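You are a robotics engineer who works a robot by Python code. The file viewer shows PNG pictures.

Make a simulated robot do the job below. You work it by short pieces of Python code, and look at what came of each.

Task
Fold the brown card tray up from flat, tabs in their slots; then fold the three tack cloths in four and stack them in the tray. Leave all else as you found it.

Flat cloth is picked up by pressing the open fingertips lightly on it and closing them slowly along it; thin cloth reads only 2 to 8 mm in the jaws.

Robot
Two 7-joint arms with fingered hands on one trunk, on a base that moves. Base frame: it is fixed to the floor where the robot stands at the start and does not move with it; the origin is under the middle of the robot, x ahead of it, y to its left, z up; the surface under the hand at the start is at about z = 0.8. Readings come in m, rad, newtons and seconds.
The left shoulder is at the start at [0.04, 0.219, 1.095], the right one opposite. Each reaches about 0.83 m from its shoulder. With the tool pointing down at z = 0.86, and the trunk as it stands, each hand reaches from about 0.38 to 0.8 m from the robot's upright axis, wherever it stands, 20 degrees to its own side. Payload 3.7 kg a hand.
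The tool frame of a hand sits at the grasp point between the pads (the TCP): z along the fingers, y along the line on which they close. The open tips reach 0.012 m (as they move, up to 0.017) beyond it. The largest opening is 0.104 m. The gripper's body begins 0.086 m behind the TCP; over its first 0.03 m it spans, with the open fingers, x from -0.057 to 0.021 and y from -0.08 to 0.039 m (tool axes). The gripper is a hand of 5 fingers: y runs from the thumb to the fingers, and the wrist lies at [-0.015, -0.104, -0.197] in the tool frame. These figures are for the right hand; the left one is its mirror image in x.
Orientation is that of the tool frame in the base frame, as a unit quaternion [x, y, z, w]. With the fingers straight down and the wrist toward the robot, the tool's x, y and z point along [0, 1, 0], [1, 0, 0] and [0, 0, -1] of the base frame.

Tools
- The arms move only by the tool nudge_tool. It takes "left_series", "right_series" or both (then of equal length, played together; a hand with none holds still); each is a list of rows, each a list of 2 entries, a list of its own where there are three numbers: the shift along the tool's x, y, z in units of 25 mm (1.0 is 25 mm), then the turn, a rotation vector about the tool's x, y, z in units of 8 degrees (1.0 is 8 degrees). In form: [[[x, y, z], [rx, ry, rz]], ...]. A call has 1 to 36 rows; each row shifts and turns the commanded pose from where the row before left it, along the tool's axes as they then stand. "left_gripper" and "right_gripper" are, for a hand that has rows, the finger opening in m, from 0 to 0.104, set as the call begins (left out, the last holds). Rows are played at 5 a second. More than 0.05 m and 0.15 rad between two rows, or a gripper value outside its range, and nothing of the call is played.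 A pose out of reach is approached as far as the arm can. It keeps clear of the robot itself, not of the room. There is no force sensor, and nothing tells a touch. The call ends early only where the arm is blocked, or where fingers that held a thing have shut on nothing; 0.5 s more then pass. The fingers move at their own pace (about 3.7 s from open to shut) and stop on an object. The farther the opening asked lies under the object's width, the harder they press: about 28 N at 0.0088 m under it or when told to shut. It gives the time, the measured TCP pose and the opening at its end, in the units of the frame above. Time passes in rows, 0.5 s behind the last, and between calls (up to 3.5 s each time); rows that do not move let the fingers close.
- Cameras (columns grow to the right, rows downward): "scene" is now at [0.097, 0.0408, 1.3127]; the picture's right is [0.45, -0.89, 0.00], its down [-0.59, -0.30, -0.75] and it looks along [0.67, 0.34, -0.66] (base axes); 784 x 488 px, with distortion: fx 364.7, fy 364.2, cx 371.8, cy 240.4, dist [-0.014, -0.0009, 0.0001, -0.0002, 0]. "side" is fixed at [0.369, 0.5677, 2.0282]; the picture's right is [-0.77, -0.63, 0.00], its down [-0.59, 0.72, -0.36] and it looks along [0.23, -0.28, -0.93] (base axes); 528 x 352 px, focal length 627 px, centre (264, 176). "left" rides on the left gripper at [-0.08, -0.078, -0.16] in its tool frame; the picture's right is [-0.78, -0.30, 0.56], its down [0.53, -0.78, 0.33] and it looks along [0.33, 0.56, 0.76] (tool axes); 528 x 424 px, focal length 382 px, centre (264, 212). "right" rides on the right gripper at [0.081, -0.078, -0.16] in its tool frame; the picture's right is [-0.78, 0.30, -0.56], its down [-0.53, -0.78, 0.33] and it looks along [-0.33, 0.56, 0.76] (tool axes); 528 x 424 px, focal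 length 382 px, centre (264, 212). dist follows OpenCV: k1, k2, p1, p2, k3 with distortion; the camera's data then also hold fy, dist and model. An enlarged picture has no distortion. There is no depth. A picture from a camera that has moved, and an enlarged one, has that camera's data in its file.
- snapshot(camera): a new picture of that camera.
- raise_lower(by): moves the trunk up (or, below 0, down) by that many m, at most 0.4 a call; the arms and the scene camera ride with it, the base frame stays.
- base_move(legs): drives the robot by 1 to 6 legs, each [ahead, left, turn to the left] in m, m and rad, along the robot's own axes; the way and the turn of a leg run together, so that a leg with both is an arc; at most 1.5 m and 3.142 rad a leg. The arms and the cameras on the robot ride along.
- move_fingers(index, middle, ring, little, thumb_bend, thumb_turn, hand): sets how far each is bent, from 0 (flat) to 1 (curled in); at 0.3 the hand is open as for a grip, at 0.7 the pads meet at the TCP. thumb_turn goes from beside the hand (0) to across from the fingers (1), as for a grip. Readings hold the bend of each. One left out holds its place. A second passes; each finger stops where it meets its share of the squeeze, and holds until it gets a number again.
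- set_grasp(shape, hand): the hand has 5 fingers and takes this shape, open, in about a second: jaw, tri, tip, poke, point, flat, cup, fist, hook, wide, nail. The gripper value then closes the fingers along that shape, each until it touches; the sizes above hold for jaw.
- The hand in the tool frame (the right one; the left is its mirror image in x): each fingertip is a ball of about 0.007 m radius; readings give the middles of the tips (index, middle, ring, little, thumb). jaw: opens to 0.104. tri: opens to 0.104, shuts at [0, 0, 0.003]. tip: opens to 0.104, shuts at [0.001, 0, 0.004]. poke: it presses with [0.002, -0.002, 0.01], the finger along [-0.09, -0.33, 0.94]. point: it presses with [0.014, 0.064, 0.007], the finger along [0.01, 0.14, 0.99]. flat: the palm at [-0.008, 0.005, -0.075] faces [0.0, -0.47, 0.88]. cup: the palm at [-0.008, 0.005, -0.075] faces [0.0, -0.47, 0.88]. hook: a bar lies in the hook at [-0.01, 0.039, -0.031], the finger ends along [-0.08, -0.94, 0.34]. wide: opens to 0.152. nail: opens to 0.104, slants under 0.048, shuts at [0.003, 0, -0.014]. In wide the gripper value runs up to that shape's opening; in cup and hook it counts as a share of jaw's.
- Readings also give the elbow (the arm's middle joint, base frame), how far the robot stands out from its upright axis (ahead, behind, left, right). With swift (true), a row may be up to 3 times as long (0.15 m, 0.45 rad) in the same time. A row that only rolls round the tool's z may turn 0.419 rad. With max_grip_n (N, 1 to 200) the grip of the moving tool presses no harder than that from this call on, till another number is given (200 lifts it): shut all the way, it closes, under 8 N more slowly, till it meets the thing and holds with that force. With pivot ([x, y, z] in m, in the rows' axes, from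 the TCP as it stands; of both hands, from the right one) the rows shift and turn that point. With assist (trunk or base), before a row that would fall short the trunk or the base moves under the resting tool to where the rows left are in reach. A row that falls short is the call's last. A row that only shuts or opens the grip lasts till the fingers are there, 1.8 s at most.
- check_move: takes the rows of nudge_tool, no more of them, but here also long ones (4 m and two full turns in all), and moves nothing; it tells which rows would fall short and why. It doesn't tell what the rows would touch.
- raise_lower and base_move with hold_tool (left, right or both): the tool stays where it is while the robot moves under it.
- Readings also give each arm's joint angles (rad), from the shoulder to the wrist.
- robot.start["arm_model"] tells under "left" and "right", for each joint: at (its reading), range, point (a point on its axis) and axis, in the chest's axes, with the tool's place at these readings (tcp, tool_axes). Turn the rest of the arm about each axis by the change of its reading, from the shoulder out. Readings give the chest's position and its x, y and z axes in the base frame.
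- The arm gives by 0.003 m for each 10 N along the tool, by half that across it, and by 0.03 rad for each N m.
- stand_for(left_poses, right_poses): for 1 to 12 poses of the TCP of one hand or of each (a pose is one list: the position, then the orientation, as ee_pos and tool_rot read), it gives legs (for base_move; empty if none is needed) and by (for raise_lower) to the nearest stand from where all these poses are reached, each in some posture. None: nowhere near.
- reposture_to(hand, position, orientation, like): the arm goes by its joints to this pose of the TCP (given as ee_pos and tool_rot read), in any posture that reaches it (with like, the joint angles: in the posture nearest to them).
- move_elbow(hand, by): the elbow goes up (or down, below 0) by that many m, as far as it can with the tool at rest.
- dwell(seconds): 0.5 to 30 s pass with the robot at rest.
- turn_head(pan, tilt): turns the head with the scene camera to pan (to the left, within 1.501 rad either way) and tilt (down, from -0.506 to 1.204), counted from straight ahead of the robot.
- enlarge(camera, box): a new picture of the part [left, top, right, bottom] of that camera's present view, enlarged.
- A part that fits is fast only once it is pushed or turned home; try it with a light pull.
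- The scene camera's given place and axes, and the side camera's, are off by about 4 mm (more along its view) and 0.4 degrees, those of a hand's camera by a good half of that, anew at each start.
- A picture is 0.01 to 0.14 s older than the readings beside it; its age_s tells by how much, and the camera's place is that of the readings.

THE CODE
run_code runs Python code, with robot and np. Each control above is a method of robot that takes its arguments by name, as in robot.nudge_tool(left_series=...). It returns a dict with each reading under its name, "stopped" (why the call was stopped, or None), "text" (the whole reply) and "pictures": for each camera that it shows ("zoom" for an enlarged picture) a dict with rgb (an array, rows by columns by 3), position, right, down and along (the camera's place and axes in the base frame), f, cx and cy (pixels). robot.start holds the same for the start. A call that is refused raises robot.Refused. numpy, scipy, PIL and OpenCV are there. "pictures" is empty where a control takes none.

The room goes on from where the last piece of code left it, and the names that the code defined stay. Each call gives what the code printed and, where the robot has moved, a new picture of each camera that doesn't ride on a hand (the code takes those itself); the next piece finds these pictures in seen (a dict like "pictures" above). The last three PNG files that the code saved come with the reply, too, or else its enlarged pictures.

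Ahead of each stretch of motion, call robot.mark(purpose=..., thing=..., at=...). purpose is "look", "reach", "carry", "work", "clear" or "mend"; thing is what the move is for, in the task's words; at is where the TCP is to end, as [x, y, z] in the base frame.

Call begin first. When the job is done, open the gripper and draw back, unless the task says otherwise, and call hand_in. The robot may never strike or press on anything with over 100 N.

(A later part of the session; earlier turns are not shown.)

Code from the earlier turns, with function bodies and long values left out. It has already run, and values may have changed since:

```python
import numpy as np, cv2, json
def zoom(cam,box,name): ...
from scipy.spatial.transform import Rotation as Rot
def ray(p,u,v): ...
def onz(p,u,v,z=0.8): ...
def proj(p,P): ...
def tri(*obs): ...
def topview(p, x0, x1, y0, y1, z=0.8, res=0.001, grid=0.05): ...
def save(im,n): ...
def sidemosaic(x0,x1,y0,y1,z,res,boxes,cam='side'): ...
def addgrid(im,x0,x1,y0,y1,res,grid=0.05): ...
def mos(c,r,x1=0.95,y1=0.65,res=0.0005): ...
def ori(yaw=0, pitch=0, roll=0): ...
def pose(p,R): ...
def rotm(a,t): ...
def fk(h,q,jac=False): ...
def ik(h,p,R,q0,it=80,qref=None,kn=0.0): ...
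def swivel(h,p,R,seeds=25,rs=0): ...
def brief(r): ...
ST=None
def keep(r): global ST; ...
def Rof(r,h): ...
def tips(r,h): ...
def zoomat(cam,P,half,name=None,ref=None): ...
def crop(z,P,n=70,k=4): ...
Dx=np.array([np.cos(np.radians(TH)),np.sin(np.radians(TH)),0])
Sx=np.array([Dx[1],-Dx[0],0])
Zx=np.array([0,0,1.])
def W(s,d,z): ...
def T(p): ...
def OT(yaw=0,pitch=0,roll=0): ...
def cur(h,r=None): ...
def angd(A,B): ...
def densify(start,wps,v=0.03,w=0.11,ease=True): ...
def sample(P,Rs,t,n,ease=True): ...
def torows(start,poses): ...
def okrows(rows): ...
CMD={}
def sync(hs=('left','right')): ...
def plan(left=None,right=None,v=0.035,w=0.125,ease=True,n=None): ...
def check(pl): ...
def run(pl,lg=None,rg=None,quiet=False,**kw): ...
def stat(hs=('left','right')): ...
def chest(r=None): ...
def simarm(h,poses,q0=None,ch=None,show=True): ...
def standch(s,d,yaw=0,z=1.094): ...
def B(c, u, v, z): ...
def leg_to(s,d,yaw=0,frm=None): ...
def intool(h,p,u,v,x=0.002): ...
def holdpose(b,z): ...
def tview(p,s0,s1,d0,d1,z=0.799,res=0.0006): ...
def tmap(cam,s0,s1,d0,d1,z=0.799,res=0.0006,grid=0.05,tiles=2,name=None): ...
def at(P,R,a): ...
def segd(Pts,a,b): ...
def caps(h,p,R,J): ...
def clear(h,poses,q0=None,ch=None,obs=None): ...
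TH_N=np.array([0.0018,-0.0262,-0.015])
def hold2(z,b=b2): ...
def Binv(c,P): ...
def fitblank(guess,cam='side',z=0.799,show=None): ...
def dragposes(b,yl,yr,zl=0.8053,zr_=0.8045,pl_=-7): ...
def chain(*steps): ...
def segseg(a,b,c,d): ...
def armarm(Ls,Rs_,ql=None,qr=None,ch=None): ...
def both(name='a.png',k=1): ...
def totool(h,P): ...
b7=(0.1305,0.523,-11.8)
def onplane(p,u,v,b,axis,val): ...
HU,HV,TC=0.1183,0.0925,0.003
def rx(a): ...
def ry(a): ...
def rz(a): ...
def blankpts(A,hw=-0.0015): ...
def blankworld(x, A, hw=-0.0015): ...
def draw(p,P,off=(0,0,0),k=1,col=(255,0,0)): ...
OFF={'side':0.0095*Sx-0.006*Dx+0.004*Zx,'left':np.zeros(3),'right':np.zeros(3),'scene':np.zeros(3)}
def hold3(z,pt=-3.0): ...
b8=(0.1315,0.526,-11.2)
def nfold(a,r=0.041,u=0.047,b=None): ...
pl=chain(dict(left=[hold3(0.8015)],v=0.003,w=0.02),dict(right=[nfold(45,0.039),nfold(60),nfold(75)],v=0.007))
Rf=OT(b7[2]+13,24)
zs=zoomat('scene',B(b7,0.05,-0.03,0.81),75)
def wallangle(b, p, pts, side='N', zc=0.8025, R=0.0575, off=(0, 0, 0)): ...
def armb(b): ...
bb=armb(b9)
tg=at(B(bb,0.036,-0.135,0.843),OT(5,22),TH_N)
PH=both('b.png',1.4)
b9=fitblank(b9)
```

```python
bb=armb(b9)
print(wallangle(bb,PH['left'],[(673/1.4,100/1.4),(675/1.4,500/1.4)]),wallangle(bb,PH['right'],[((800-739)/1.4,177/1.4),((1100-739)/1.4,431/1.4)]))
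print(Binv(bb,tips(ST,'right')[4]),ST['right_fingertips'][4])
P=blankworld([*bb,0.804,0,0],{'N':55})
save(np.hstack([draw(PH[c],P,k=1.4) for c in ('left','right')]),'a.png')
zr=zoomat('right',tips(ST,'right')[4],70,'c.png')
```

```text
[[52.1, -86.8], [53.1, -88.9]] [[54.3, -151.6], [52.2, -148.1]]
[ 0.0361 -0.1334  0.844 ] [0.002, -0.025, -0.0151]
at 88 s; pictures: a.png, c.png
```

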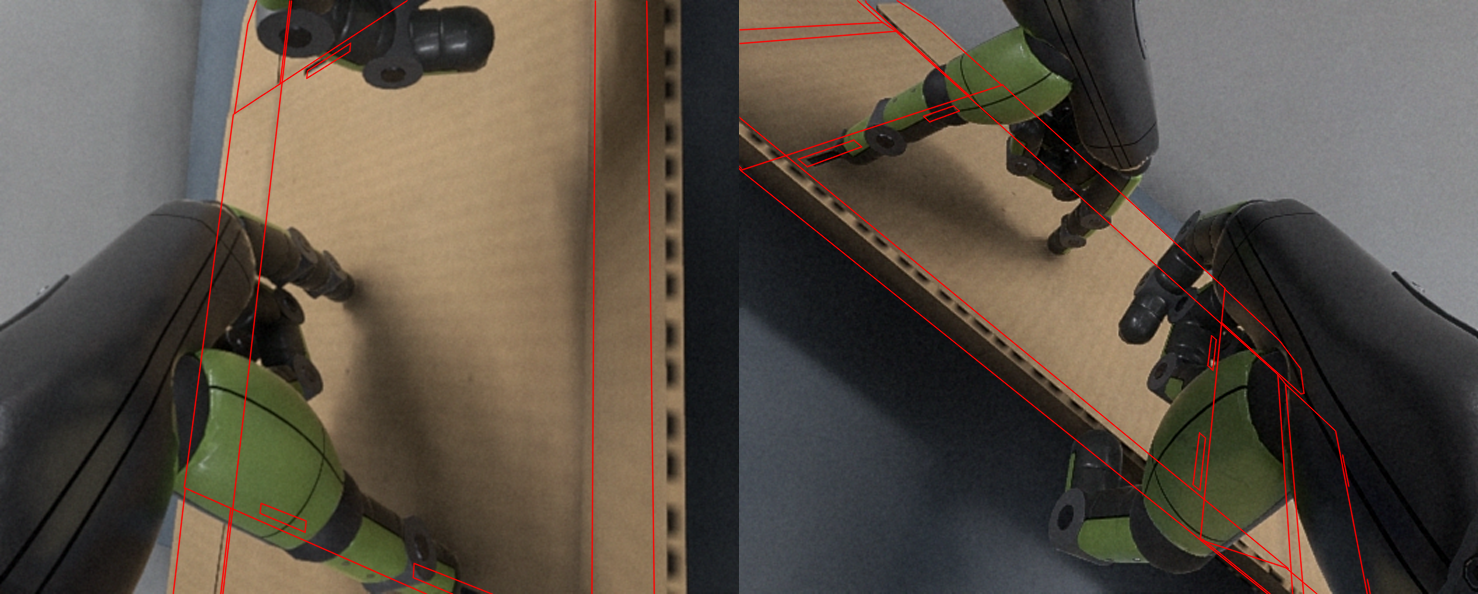

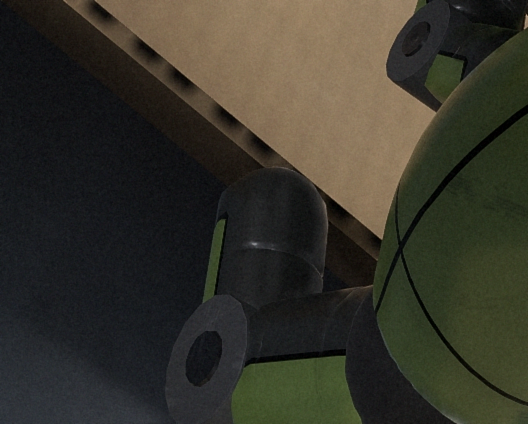

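```python
def npush(a,r,u,b,dv=0,yaw=12,pt=24):
    a=np.radians(a);return at(B(b,u,-0.0925+dv-r*np.cos(a)-0.0095*np.sin(a),0.8025+r*np.sin(a)-0.0095*np.cos(a)),OT(b[2]+yaw,pt),TH_N)
print(Binv(bb,tips(ST,'left')[[0,4]]))
for u,yaw,pt in [(0.036,12,24),(0.045,12,24),(0.036,12,34),(0.045,18,34)]:
    path=[npush(50,0.05,u,bb,0,yaw,pt),npush(75,0.0485,u,bb,0.004,yaw,pt),npush(95,0.046,u,bb,0.008,yaw,pt),npush(112,0.043,u,bb,0.012,yaw,pt)]
    print(u,yaw,pt);armarm([cur('left')],path);r=robot.check_move(right_series=torows(CMD['right'],path));print(r['text'].split('\n')[0])
```

```text
[[-0.0118  0.0102  0.8108]
 [-0.1052 -0.0528  0.8143]]
0.036 12 24
arm-arm [(('fing', 'fing'), (-0.003, 3)), (('cam', 'cam'), (0.001, 3)), (('palm', 'fing'), (0.011, 3)), (('palm', 'palm'), (0.032, 3))]
every row is in reach
0.045 12 24
arm-arm [(('fing', 'fing'), (0.006, 3)), (('cam', 'cam'), (0.008, 3)), (('palm', 'fing'), (0.02, 3)), (('palm', 'palm'), (0.04, 3))]
every row is in reach
0.036 12 34
arm-arm [(('fing', 'fing'), (0.0, 3)), (('palm', 'fing'), (0.011, 3)), (('cam', 'cam'), (0.019, 3)), (('palm', 'palm'), (0.041, 3))]
every row is in reach
0.045 18 34
arm-arm [(('fing', 'fing'), (0.004, 3)), (('palm', 'fing'), (0.015, 3)), (('cam', 'cam'), (0.038, 3)), (('palm', 'palm'), (0.048, 3))]
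every row is in reach
at 91 s; pictures: scene, side
```

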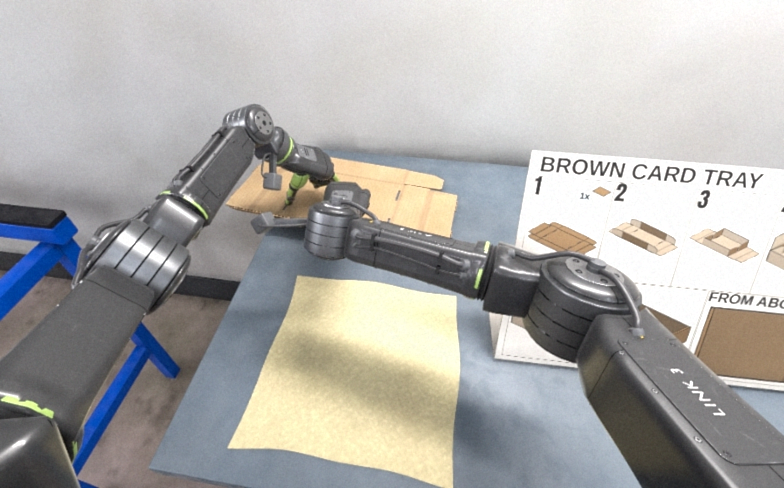

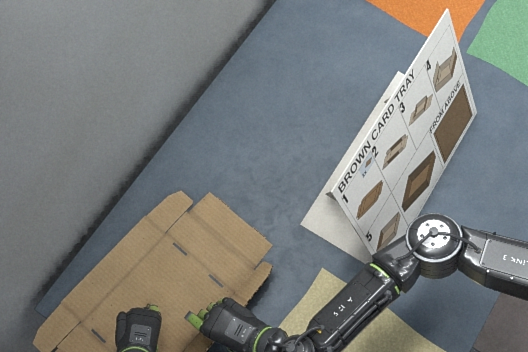

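```python
u,yaw,pt=0.04,14,30
path=[npush(52,0.049,u,bb,-0.004,yaw,26),npush(72,0.0485,u,bb,0.003,yaw,pt),npush(88,0.0465,u,bb,0.006,yaw,pt),npush(103,0.044,u,bb,0.008,yaw,pt)]
pl=plan(left=[hold3(0.7995,-3.0)],right=path,v=0.008)
robot.mark(purpose='work',thing='brown card tray',at=list(path[-1][0]))
run(pl)
print(ST['left_fingertips'][0],ST['left_fingertips'][4],ST['right_fingertips'][4])
PH=both('b.png',1.4)
b9=fitblank(b9);bb=armb(b9)
print(Binv(bb,tips(ST,'right')[4]),Binv(bb,tips(ST,'left')[[0,4]]))
P=blankworld([*bb,0.804,0,0],{'N':100})
save(np.hstack([draw(PH[c],P,k=1.4) for c in ('left','right')]),'b.png')
```

```text
t 92.8 chest z 1.0943
left T [0.0746 0.528  0.8148] err mm [ 2.8  3.8 11.1] rot err [-1.5 -1.7  0.3] gap 0.0908 bend [0.34, 0.93, 0.95, 0.96, 0.34, 0.97] elb [-0.024  0.159  0.989] 
    q [1.162, 0.351, -0.681, 0.709, 1.189, -1.168, -1.136]
right T [0.1583 0.4793 0.8491] err mm [-1.3 -2.8  1.5] rot err [0.1 0.2 0. ] gap 0.0362 bend [0.67, 0.93, 0.95, 0.96, 0.46, 1.0] elb [0.463 0.172 0.999] 
    q [1.257, -0.089, -1.536, 1.119, 0.103, -1.101, 1.454]
[-0.0004, 0.0531, 0.0026] [-0.0014, -0.0599, 0.0018] [0.0015, -0.0254, -0.0151]
slots 2 pose [ 0.123   0.5469 -6.986 ] res 0.00015180525840835166
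[ 0.0387 -0.087   0.8496] [[-0.0116  0.0093  0.8115]
 [-0.1056 -0.0533  0.8135]]
at 94 s; pictures: scene, side, b.png
```

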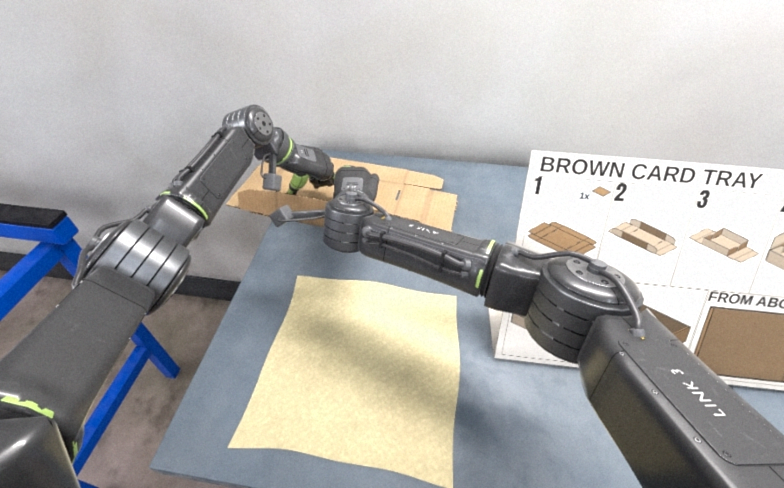

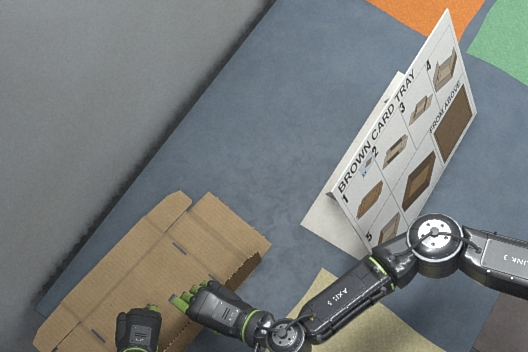

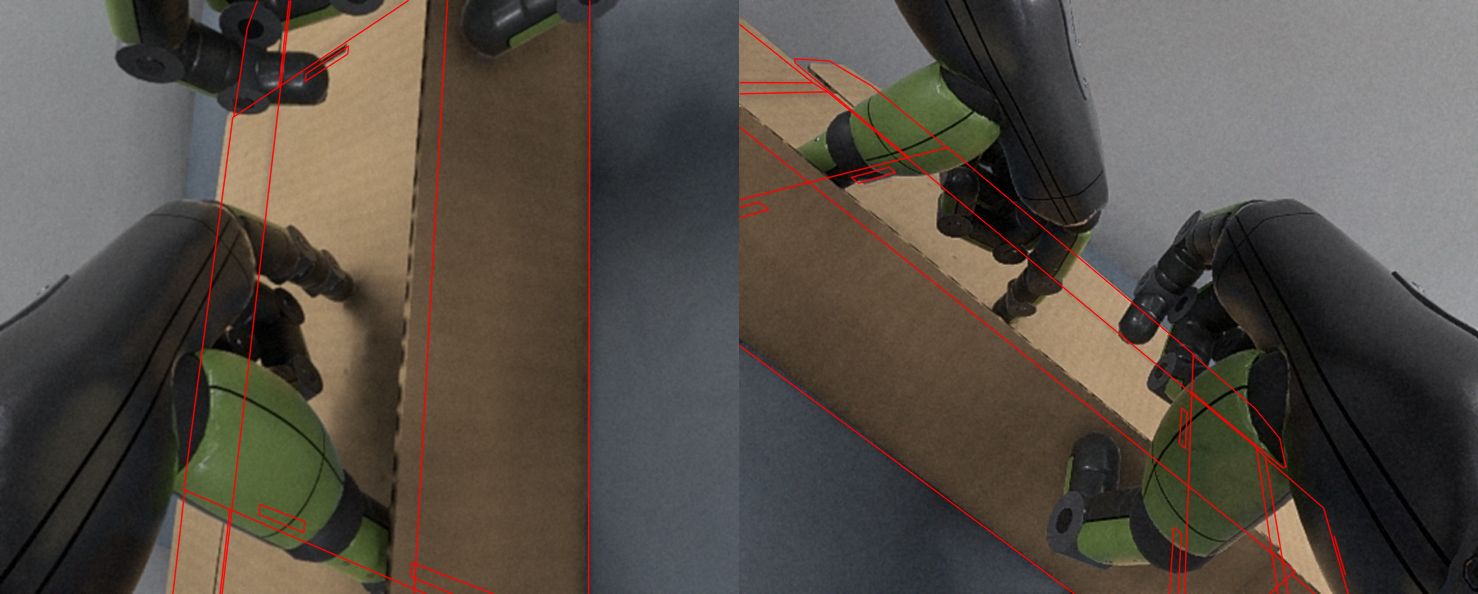

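```python
print('held',wallangle(bb,PH['left'],[(420/1.4,100/1.4),(393/1.4,500/1.4)]),wallangle(bb,PH['right'],[((800-739)/1.4,152/1.4),((1100-739)/1.4,402/1.4)]))
tg=at(B(bb,0.04,-0.113,0.856),OT(bb[2]+13,26),TH_N)
robot.mark(purpose='clear',thing='brown card tray',at=list(tg[0]))
run(plan(right=[tg],v=0.01))
PH=both('b.png',1.4)
P=blankworld([*bb,0.804,0,0],{'N':88})
save(np.hstack([draw(PH[c],P,k=1.4) for c in ('left','right')]),'b.png')
zq=zoomat('side',P['wNR'],29);save(draw(zq,P,OFF['side'],k=1.5),'a.png')
```

```text
held [[112.6, 159.7], [113.4, 158.6]] [None, [115.4, 128.6]]
t 95.4 chest z 1.0941
right T [0.1572 0.4529 0.8549] err mm [ 0.1 -1.1  0.9] rot err [ 0.  -0.2  0.2] gap 0.0358 bend [0.67, 0.93, 0.95, 0.96, 0.48, 1.0] elb [0.469 0.176 1.005] 
    q [1.279, -0.07, -1.531, 1.229, 0.19, -1.21, 1.429]
at 97 s; pictures: scene, side, b.png, a.png
```

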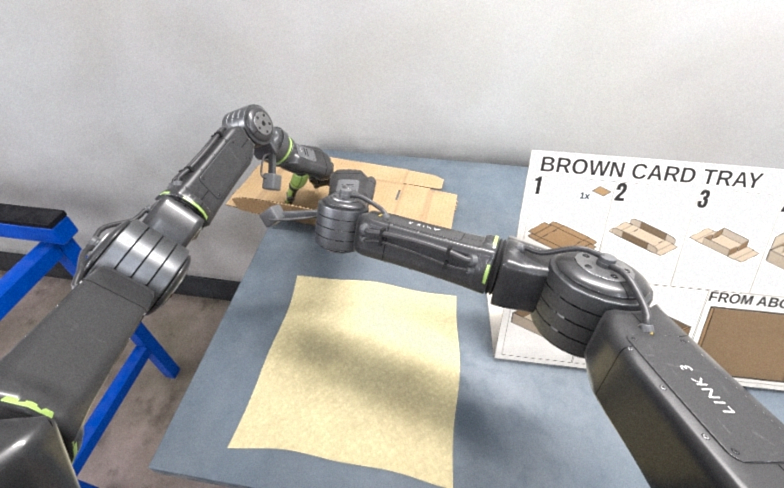

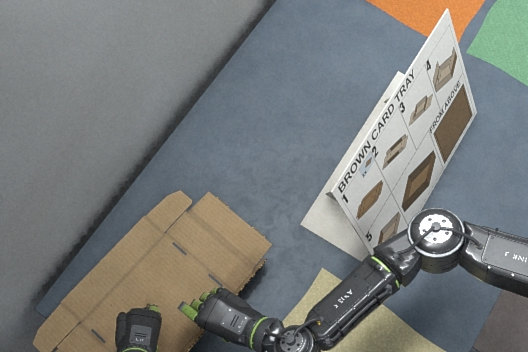

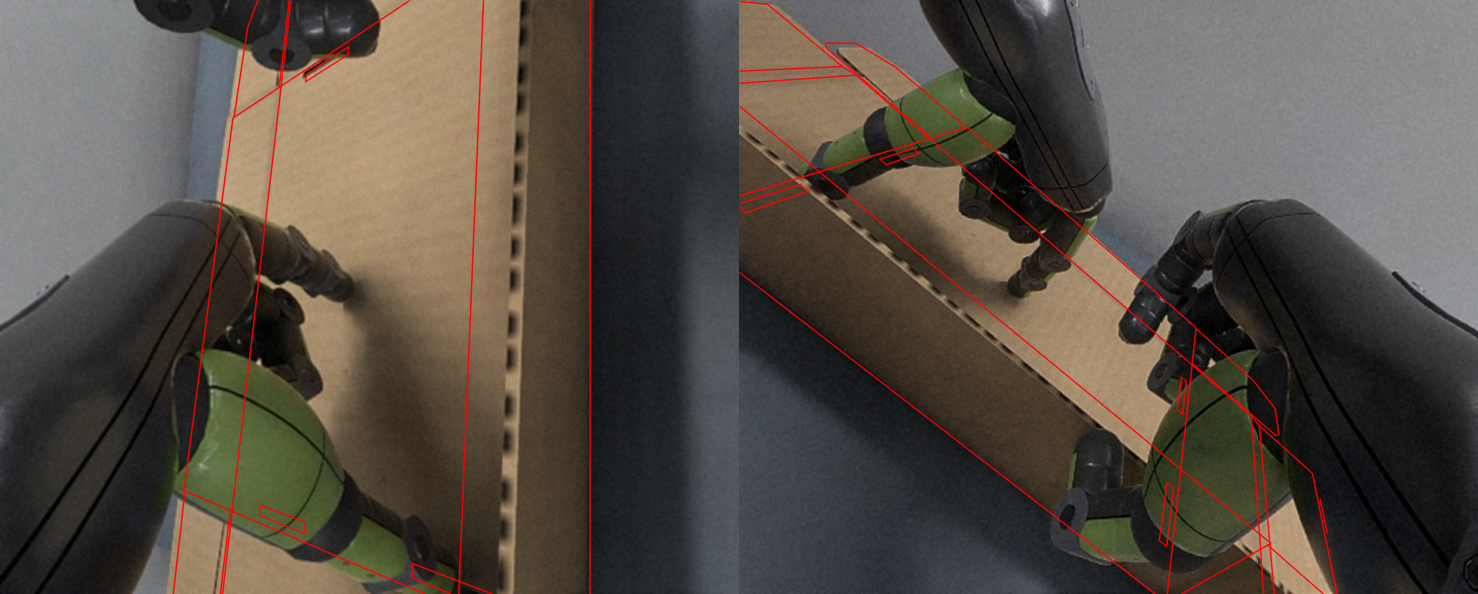

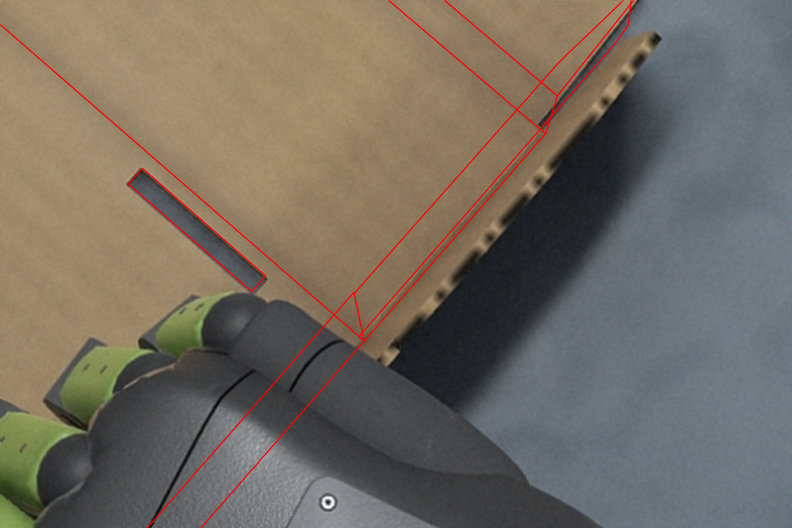

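```python
print('now',wallangle(bb,PH['left'],[(521/1.4,100/1.4),(509/1.4,500/1.4)]),wallangle(bb,PH['right'],[((800-739)/1.4,177/1.4),((1080-739)/1.4,408/1.4)]),Binv(bb,tips(ST,'right')[4]),ST['right_fingertips'][4])
tg=at(B(bb,0.04,-0.140,0.858),OT(bb[2]+13,26),TH_N)
run(plan(right=[tg],v=0.01))
PH=both('b.png',1.4)
P=blankworld([*bb,0.804,0,0],{'N':75})
save(np.hstack([draw(PH[c],P,k=1.4) for c in ('left','right')]),'b.png')
zq=zoomat('side',P['wNR'],29);save(draw(zq,P,OFF['side'],k=1.5),'a.png')
```

```text
now [[79.3, -144.1], [79.6, -144.7]] [[82.0, 172.2], [81.2, 173.4]] [ 0.0413 -0.113   0.8585] [0.0006, -0.0247, -0.0162]
t 100.4 chest z 1.0941
right T [0.1538 0.4262 0.8574] err mm [-0.  -1.   1.4] rot err [ 0.  -0.1  0.4] gap 0.0362 bend [0.67, 0.93, 0.95, 0.96, 0.46, 1.0] elb [0.474 0.174 1.   ] 
    q [1.264, -0.056, -1.529, 1.339, 0.171, -1.302, 1.449]
at 102 s; pictures: scene, side, b.png, a.png
```

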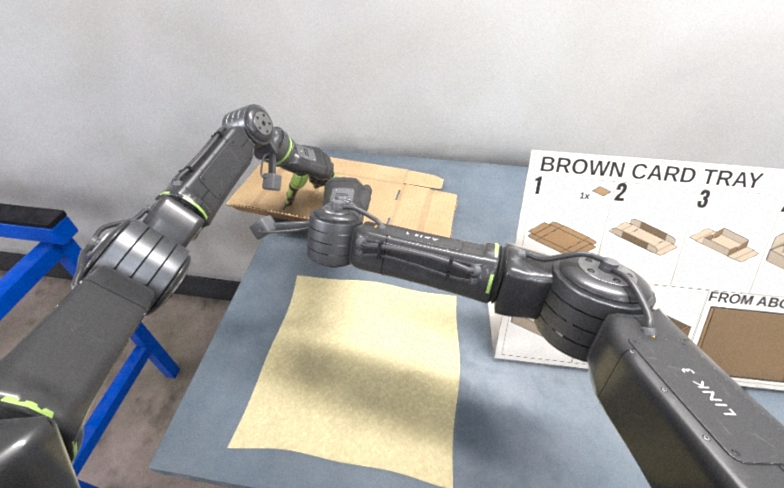

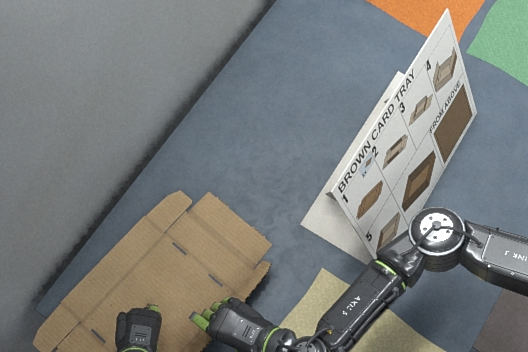

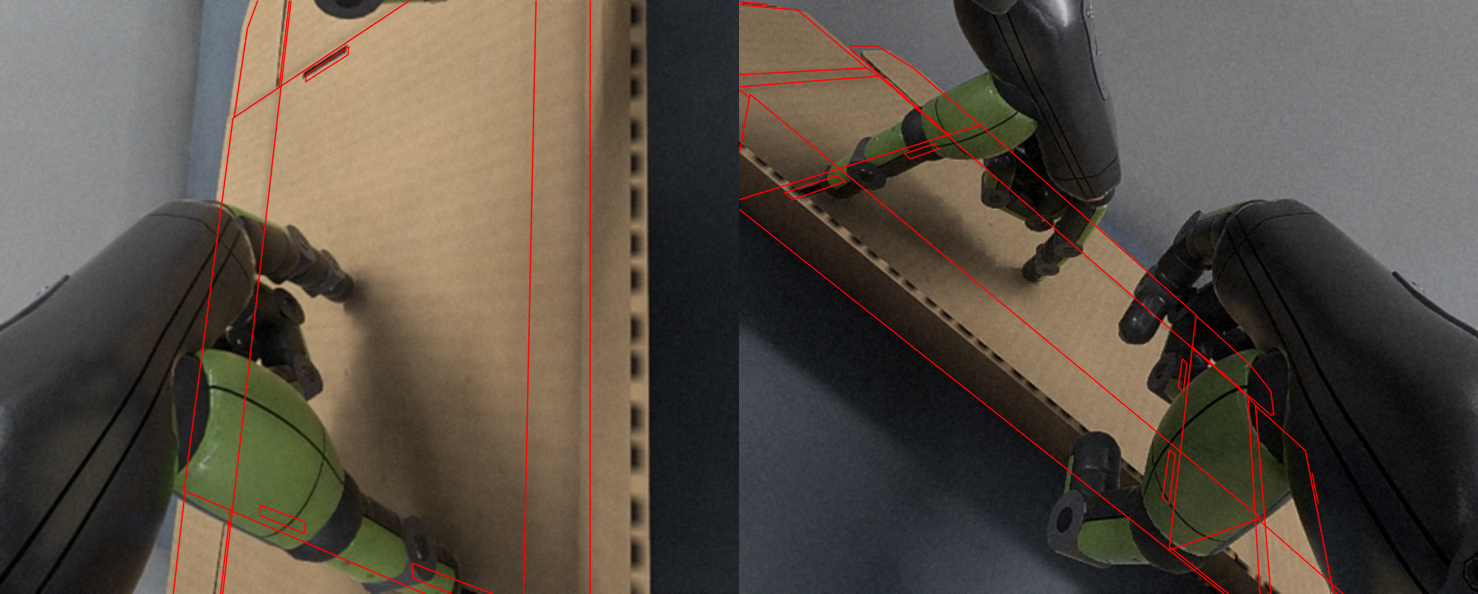

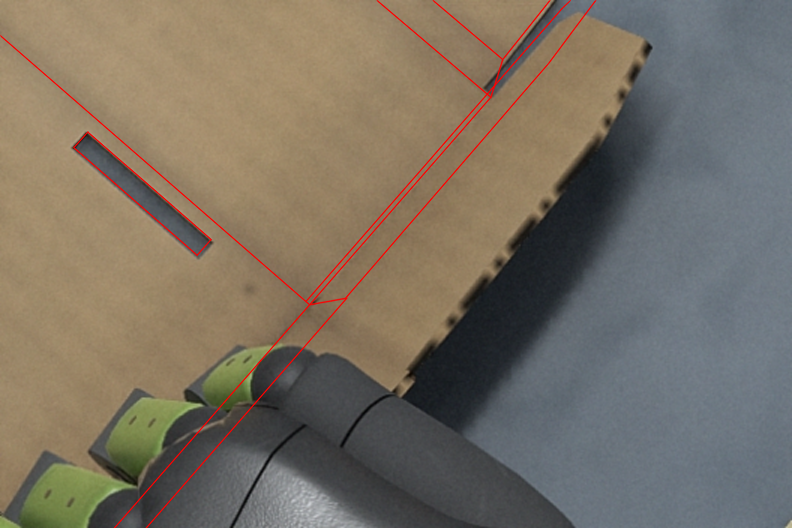

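```python
print('rest',wallangle(bb,PH['left'],[(637/1.4,100/1.4),(638/1.4,500/1.4)]),wallangle(bb,PH['right'],[((800-739)/1.4,197/1.4),((1060-739)/1.4,413/1.4)]))
def gripN(b,u,al=59,r=0.039,dz=0,yaw=0,pt=None):
    a=np.radians(al);return (B(b,u,-0.0925-r*np.cos(a),0.8025+dz+r*np.sin(a)),OT(b[2]+yaw,90-al if pt is None else pt))
G=gripN(bb,0.055);res=clear('right',[G]);qg=res[-1][0];simarm('right',[G])
bs=(0.66,0.025,0)
for sr,dr,zc in [(0.68,-0.46,1.094),(0.66,-0.48,1.094),(0.68,-0.45,1.17),(0.62,-0.46,1.15)]:
    ch=standch(sr,dr,0,zc);print(sr,dr,zc)
    # path relative to the chest from the grip pose to the strip pose
    c0=chest();tgt=gripN(bs,0.055,dz=0.01)
    p0=ch[0]+ch[1]@c0[1].T@(G[0]-c0[0]);path=sample(*densify((p0,G[1]),[tgt]),10)
    qr=simarm('right',path,qg,ch,False)[-1][0];simarm('right',[tgt],qr,ch)
    Lt=at(B(bs,-0.06,0.14,0.812),OT(-8,-13),[0.0,-0.008,-0.015]);p0=ch[0]+ch[1]@c0[1].T@(cur('left')[0]-c0[0])
    ql=simarm('left',sample(*densify((p0,cur('left')[1]),[Lt]),10),None,ch,False)[-1][0];simarm('left',[Lt],ql,ch)
    armarm([Lt],[tgt],ql,qr,ch)
```

```text
rest [[57.1, -98.3], [58.0, -100.1]] [[58.7, -161.5], [57.3, -159.3]]
right board clearance {'upper': 0.076, 'fore': 0.079, 'wrist': 0.204, 'palm': 0.2, 'fing': 0.214, 'cam': 0.264} lowest elbow 0.98 max err 0.0000 limit margin 0.27
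right 0 err 0.0000 q [ 1.2  -0.13 -1.58  1.26  0.01 -1.5   1.62] elb [0.45 0.16 0.98] wr [0.17 0.23 0.95] reach 0.517
0.68 -0.46 1.094
right 0 err 0.0001 q [ 0.84  0.39 -1.59  2.4  -0.39 -1.99  1.43] elb [ 1.   -0.2   0.89] wr [ 0.73 -0.28  0.96] reach 0.259
left 0 err 0.0000 q [ 1.09  0.15 -0.83  1.01  0.63 -1.41  0.44] elb [ 0.43 -0.13  0.96] wr [0.58 0.11 1.01] reach 0.554
arm-arm [(('upper', 'cam'), (0.116, 0)), (('cam', 'fing'), (0.152, 0)), (('fore', 'cam'), (0.16, 0)), (('fore', 'fing'), (0.167, 0))]
0.66 -0.48 1.094
right 0 err 0.0000 q [ 1.11  0.47 -1.78  2.4  -0.18 -1.95  1.69] elb [ 1.01 -0.18  0.96] wr [ 0.73 -0.28  0.96] reach 0.259
left 0 err 0.0000 q [ 1.16  0.05 -0.85  0.8   0.63 -1.33  0.4 ] elb [ 0.44 -0.14  0.98] wr [0.58 0.11 1.01] reach 0.578
arm-arm [(('upper', 'cam'), (0.118, 0)), (('fore', 'cam'), (0.148, 0)), (('cam', 'fing'), (0.152, 0)), (('fore', 'fing'), (0.164, 0))]
0.68 -0.45 1.17
right 0 err 0.0000 q [ 0.98  0.37 -1.96  2.25 -0.36 -1.96  1.81] elb [ 1.   -0.16  0.99] wr [ 0.73 -0.28  0.96] reach 0.301
left 0 err 0.0000 q [ 0.97  0.13 -0.84  0.95  0.56 -1.26  0.43] elb [ 0.44 -0.14  1.  ] wr [0.58 0.11 1.01] reach 0.561
arm-arm [(('upper', 'cam'), (0.133, 0)), (('cam', 'fing'), (0.152, 0)), (('fore', 'cam'), (0.159, 0)), (('fore', 'fing'), (0.17, 0))]
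0.62 -0.46 1.15
right 0 err 0.0000 q [ 1.02  0.61 -1.95  2.39 -0.39 -1.85  1.79] elb [ 1.01 -0.19  1.  ] wr [ 0.73 -0.28  0.96] reach 0.261
left 0 err 0.0000 q [ 1.07 -0.03 -0.87  0.77  0.54 -1.25  0.47] elb [ 0.43 -0.14  1.01] wr [0.58 0.11 1.01] reach 0.580
arm-arm [(('upper', 'cam'), (0.15, 0)), (('cam', 'fing'), (0.152, 0)), (('fore', 'cam'), (0.17, 0)), (('fore', 'fing'), (0.174, 0))]
at 102 s; pictures: none, as the robot has not moved
```

```python
def gripN(b,u,al=58,r=0.040,dz=0,ro=0,out=0):
    a=np.radians(al);R=OT(b[2],90-al)@ry(ro)
    return (B(b,u,-0.0925-(r+out)*np.cos(a),0.8025+dz+(r+out)*np.sin(a)),R)
c0=chest()
for ro in (20,35):
    G=gripN(bb,0.055,ro=ro);res=clear('right',[G]);qg=res[-1][0];simarm('right',[G])
    for sr,dr,zc in [(0.68,-0.47,1.094),(0.70,-0.47,1.15)]:
        ch=standch(sr,dr,0,zc);print(ro,sr,dr,zc)
        tgt=gripN(bs,0.055,dz=0.01,ro=ro)
        p0=ch[0]+ch[1]@c0[1].T@(G[0]-c0[0]);path=sample(*densify((p0,G[1]),[tgt]),10)
        qr=simarm('right',path,qg,ch,False)[-1][0];simarm('right',[tgt],qr,ch)
```

```text
right board clearance {'upper': 0.067, 'fore': 0.055, 'wrist': 0.15, 'palm': 0.159, 'fing': 0.198, 'cam': 0.205} lowest elbow 0.96 max err 0.0000 limit margin 0.48
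right 0 err 0.0000 q [ 1.12  0.08 -1.53  1.47 -0.12 -1.23  1.81] elb [0.52 0.16 0.96] wr [0.23 0.23 0.93] reach 0.479
20 0.68 -0.47 1.094
right 0 err 0.0000 q [ 0.96  0.68 -1.72  2.46 -0.38 -1.53  1.82] elb [ 1.09 -0.22  0.94] wr [ 0.8  -0.27  0.94] reach 0.242
20 0.7 -0.47 1.15
right 0 err 0.0000 q [ 0.88  0.6  -1.8   2.29 -0.52 -1.48  1.9 ] elb [ 1.08 -0.22  0.97] wr [ 0.8  -0.27  0.94] reach 0.288
right board clearance {'upper': 0.069, 'fore': 0.035, 'wrist': 0.102, 'palm': 0.135, 'fing': 0.191, 'cam': 0.16} lowest elbow 0.93 max err 0.0000 limit margin 0.60
right 0 err 0.0000 q [ 1.02  0.2  -1.47  1.52 -0.27 -0.94  1.97] elb [0.55 0.14 0.93] wr [0.28 0.24 0.91] reach 0.470
35 0.68 -0.47 1.094
right 0 err 0.0000 q [ 0.8   0.88 -1.59  2.43 -0.53 -1.08  1.99] elb [ 1.13 -0.28  0.94] wr [ 0.84 -0.26  0.92] reach 0.252
35 0.7 -0.47 1.15
right 0 err 0.0000 q [ 0.7   0.78 -1.63  2.26 -0.69 -1.05  2.08] elb [ 1.13 -0.28  0.97] wr [ 0.84 -0.26  0.92] reach 0.298
at 102 s; pictures: none, as the robot has not moved
```

```python
G0=gripN(bb,0.055,ro=20,out=0.05);G=gripN(bb,0.055,ro=20)
Ltr=(W(0.0,0.36,0.985),OT(-30,-6,4))
pl=plan(left=[(CMD['left'][0]+[0,0,0.04],CMD['left'][1],0.02),Ltr],right=[(CMD['right'][0]+[-0.002,0,0.02],CMD['right'][1]),G0],v=0.03)
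armarm(pl['left'],pl['right']);clear('right',pl['right']);simarm('left',pl['left'][-1:])
robot.mark(purpose='reach',thing='brown card tray',at=list(G[0]))
run(pl)
keep(robot.set_grasp(shape='jaw',hand='right'))
b9=fitblank(b9);bb=armb(b9)
pl=plan(right=[gripN(bb,0.055,ro=20,out=0.03)+(0.0035,),gripN(bb,0.055,ro=20)+(0.006,)])
run(pl,rg=0.024)
print(ST['right_fingertips'],Binv(bb,tips(ST,'right')))
PH=both('b.png',1.4)
```

```text
arm-arm [(('fore', 'cam'), (0.033, 0)), (('palm', 'fing'), (0.034, 0)), (('fing', 'fing'), (0.035, 1)), (('cam', 'palm'), (0.055, 0))]
right board clearance {'upper': 0.069, 'fore': 0.073, 'wrist': 0.161, 'palm': 0.161, 'fing': 0.182, 'cam': 0.219} lowest elbow 0.97 max err 0.0000 limit margin 0.34
left 0 err 0.0000 q [ 1.12  0.82 -0.54  1.67  1.17 -1.72 -0.  ] elb [-0.15  0.08  1.01] wr [-0.04  0.29  1.19] reach 0.439
t 104.6 chest z 1.094
left T [0.0003 0.3602 0.9858] err mm [0.3 0.2 0.8] rot err [-0.1 -0.2  0.1] gap 0.0986 bend [0.3, 0.93, 0.95, 0.96, 0.34, 0.97] elb [-0.156  0.083  1.017] 
    q [1.134, 0.836, -0.565, 1.682, 1.187, -1.705, 0.017]
right T [0.1699 0.3946 0.8788] err mm [-0.1 -0.5 -0. ] rot err [0.1 0.3 0.2] gap 0.0362 bend [0.67, 0.93, 0.95, 0.96, 0.46, 1.0] elb [0.522 0.167 0.974] 
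    q [1.176, 0.098, -1.511, 1.642, -0.047, -1.372, 1.77]
slots 3 pose [ 0.122   0.5453 -7.0665] res 0.00019333083599909484
t 110.5 chest z 1.094
right T [0.1727 0.419  0.8374] err mm [ 0.7 -0.7  1. ] rot err [0.  0.3 0.2] gap 0.024 bend [0.61, 0.61, 0.61, 0.61, 0.61, 1.0] elb [0.519 0.16  0.956] 
    q [1.119, 0.087, -1.532, 1.499, -0.117, -1.239, 1.806]
[[0.006, 0.0193, 0.0041], [-0.0109, 0.0189, 0.004], [-0.0267, 0.0193, 0.0008], [-0.0432, 0.0219, -0.0115], [-0.0006, -0.0199, 0.003]] [[ 0.0486 -0.097   0.846 ]
 [ 0.0645 -0.0943  0.841 ]
 [ 0.0805 -0.0926  0.8391]
 [ 0.1002 -0.0935  0.8455]
 [ 0.0553 -0.1297  0.8244]]
at 110 s; pictures: scene, side, b.png
```

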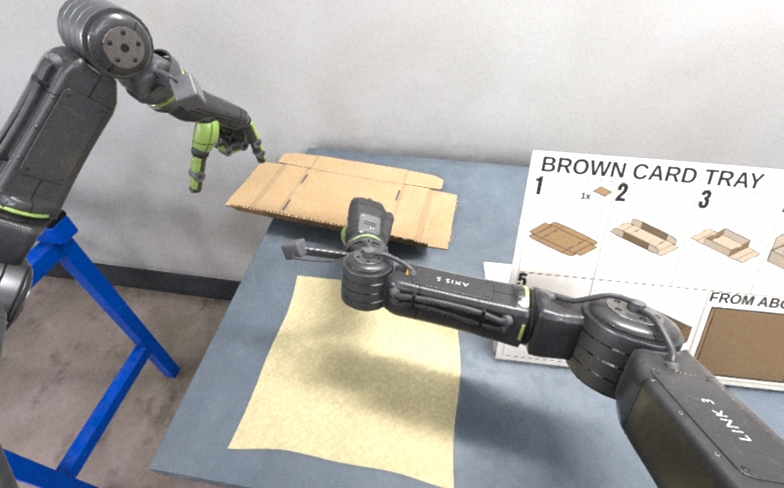

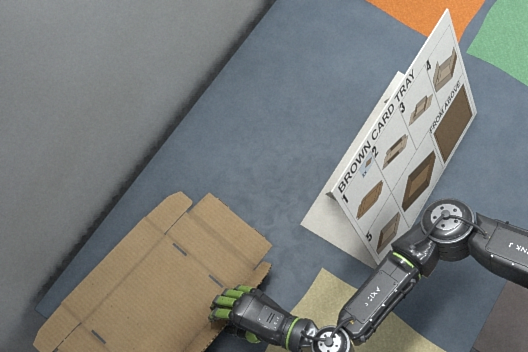

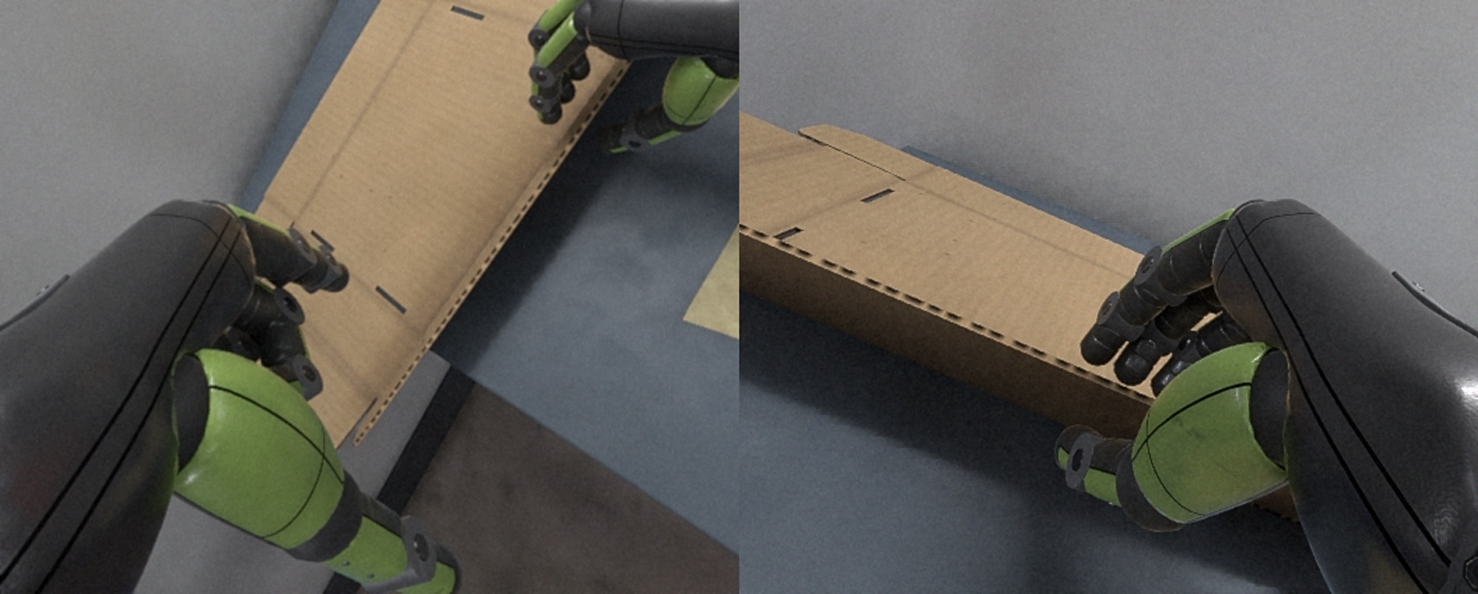

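```python
robot.mark(purpose='carry',thing='brown card tray',at=list(gripN(bs,0.055,ro=20)[0]))
run({'right':[CMD['right']]*2},rg=0.0)
print(ST['right_fingertips'])
bl=(bb[0]-0.005,bb[1]-0.02,-4)
run(plan(right=[gripN(bb,0.055,ro=20,dz=0.025),gripN(bl,0.055,ro=20,dz=0.065)],v=0.012))
print(ST['right_fingertips'])
PH=both('b.png',1.4)
P=blankworld([*bl,0.804+0.065,0,0],{'N':58})
save(np.hstack([draw(PH[c],P,k=1.4) for c in ('left','right')]),'b.png')
zs=zoomat('scene',B(bl,0,0,0.87),75);save(draw(zs,P,k=1.3),'a.png')
```

```text
t 112.3 chest z 1.094
right T [0.173  0.4192 0.8379] err mm [ 0.9 -0.5  1.5] rot err [-0.2  0.2  0.2] gap 0.0 bend [0.7, 0.71, 0.71, 0.72, 0.7, 1.0] elb [0.519 0.16  0.957] 
    q [1.119, 0.087, -1.532, 1.499, -0.117, -1.239, 1.805]
[[0.0051, 0.006, 0.0043], [-0.0121, 0.0041, 0.003], [-0.0265, 0.0033, -0.001], [-0.0418, 0.0028, -0.0126], [0.0007, -0.0071, 0.002]]
t 114.0 chest z 1.0941
right T [0.1743 0.4019 0.903 ] err mm [ 0.9 -0.2  1.6] rot err [ 0.   0.3 -0.4] gap 0.0 bend [0.7, 0.71, 0.71, 0.72, 0.69, 1.0] elb [0.535 0.172 0.989] 
    q [1.225, 0.136, -1.484, 1.672, 0.017, -1.325, 1.723]
[[0.0056, 0.0054, 0.0037], [-0.0121, 0.0041, 0.003], [-0.0266, 0.0035, -0.0002], [-0.0418, 0.0028, -0.0126], [0.0007, -0.0071, 0.002]]
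at 114 s; pictures: scene, side, b.png, a.png
```

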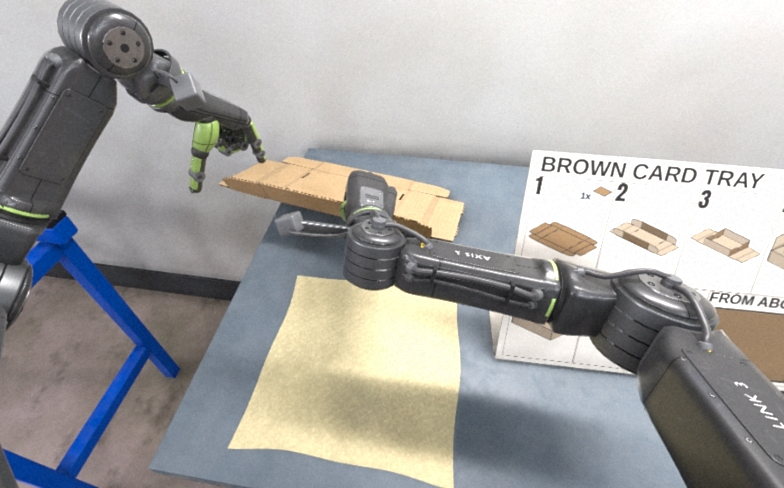

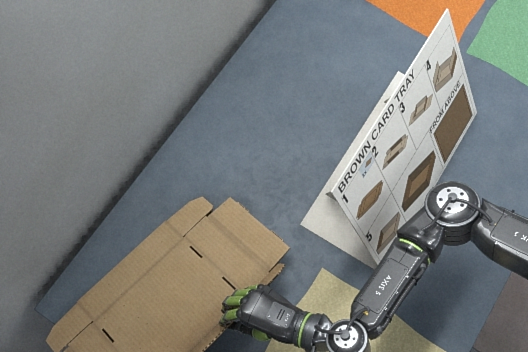

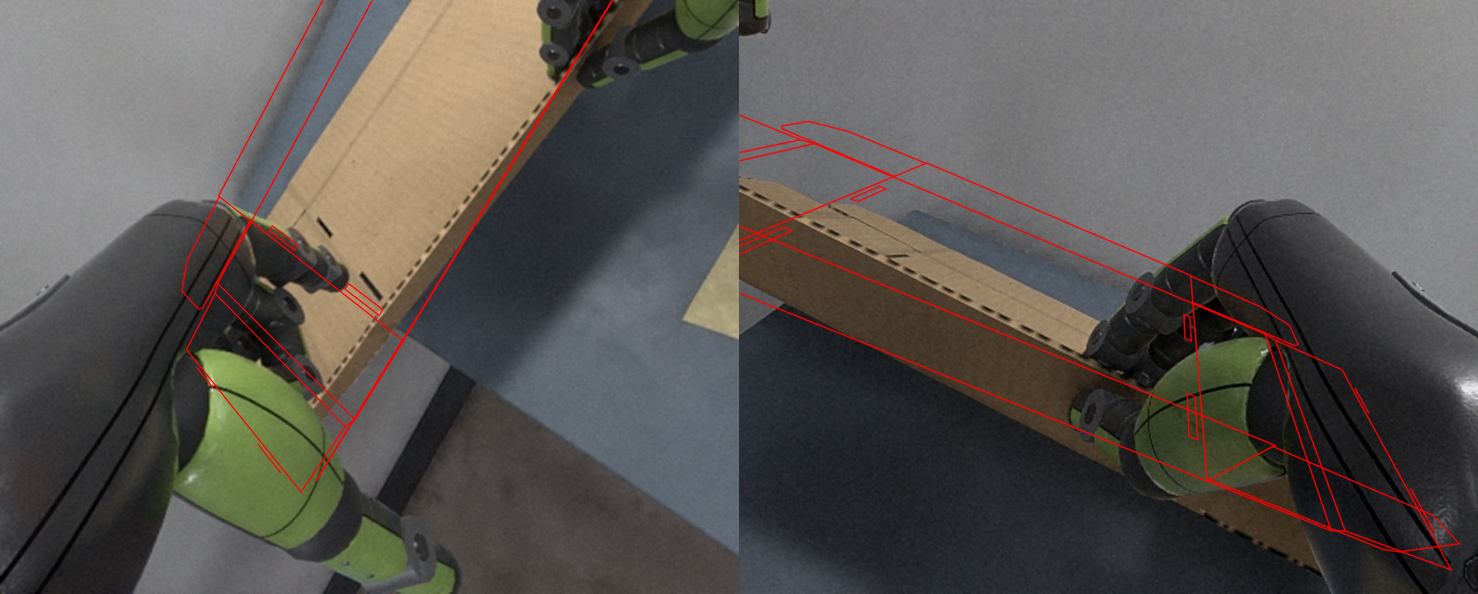

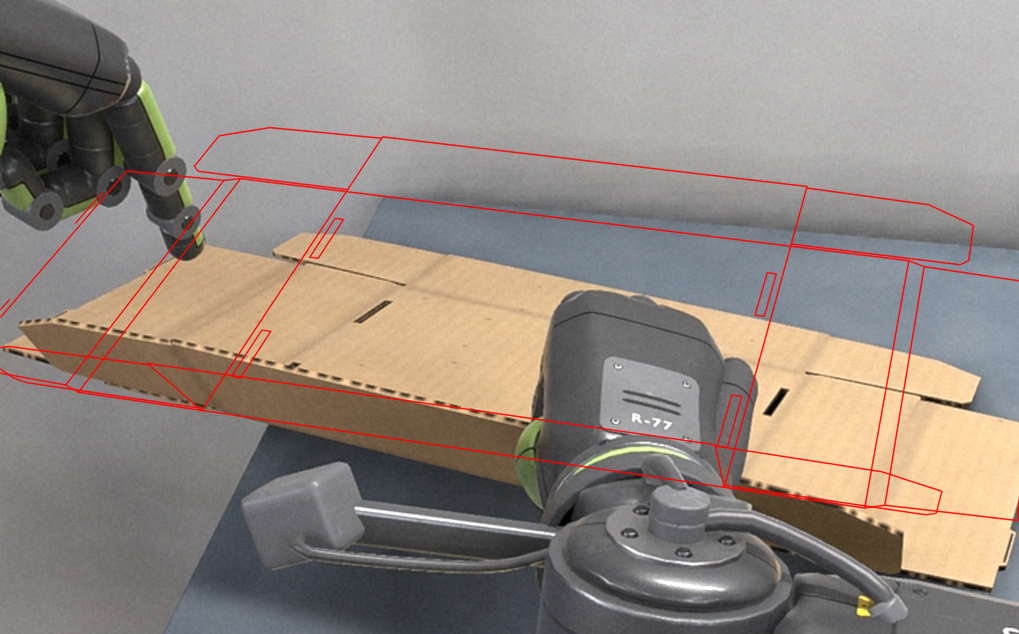

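```python
p,R=CMD['right']
R2=Rot.from_rotvec(np.radians(8)*Sx).as_matrix()@Rot.from_rotvec(np.radians(4)*Zx).as_matrix()@R
run(plan(right=[(p+0.055*Zx-0.015*Dx-0.01*Sx,R2)],v=0.012))
print(ST['right_fingertips'])
PH=both('b.png',1.4)
zs=zoomat('scene',B(bl,0,0,0.89),80,'a.png')
zq=zoomat('side',B(bl,0.05,0.03,0.86),85,'c.png')
```

```text
t 115.6 chest z 1.0938
right T [0.1637 0.3863 0.9577] err mm [ 0.3 -0.7  1.3] rot err [0.3 0.  0.1] gap 0.0 bend [0.69, 0.71, 0.71, 0.72, 0.7, 1.0] elb [0.54  0.177 1.007] 
    q [1.285, 0.154, -1.484, 1.782, -0.052, -1.339, 1.698]
[[0.006, 0.0073, 0.0038], [-0.0107, 0.0057, 0.0025], [-0.0281, 0.0026, -0.0002], [-0.0421, 0.0031, -0.0129], [0.0007, -0.0071, 0.002]]
at 116 s; pictures: scene, side, b.png, a.png, c.png
```

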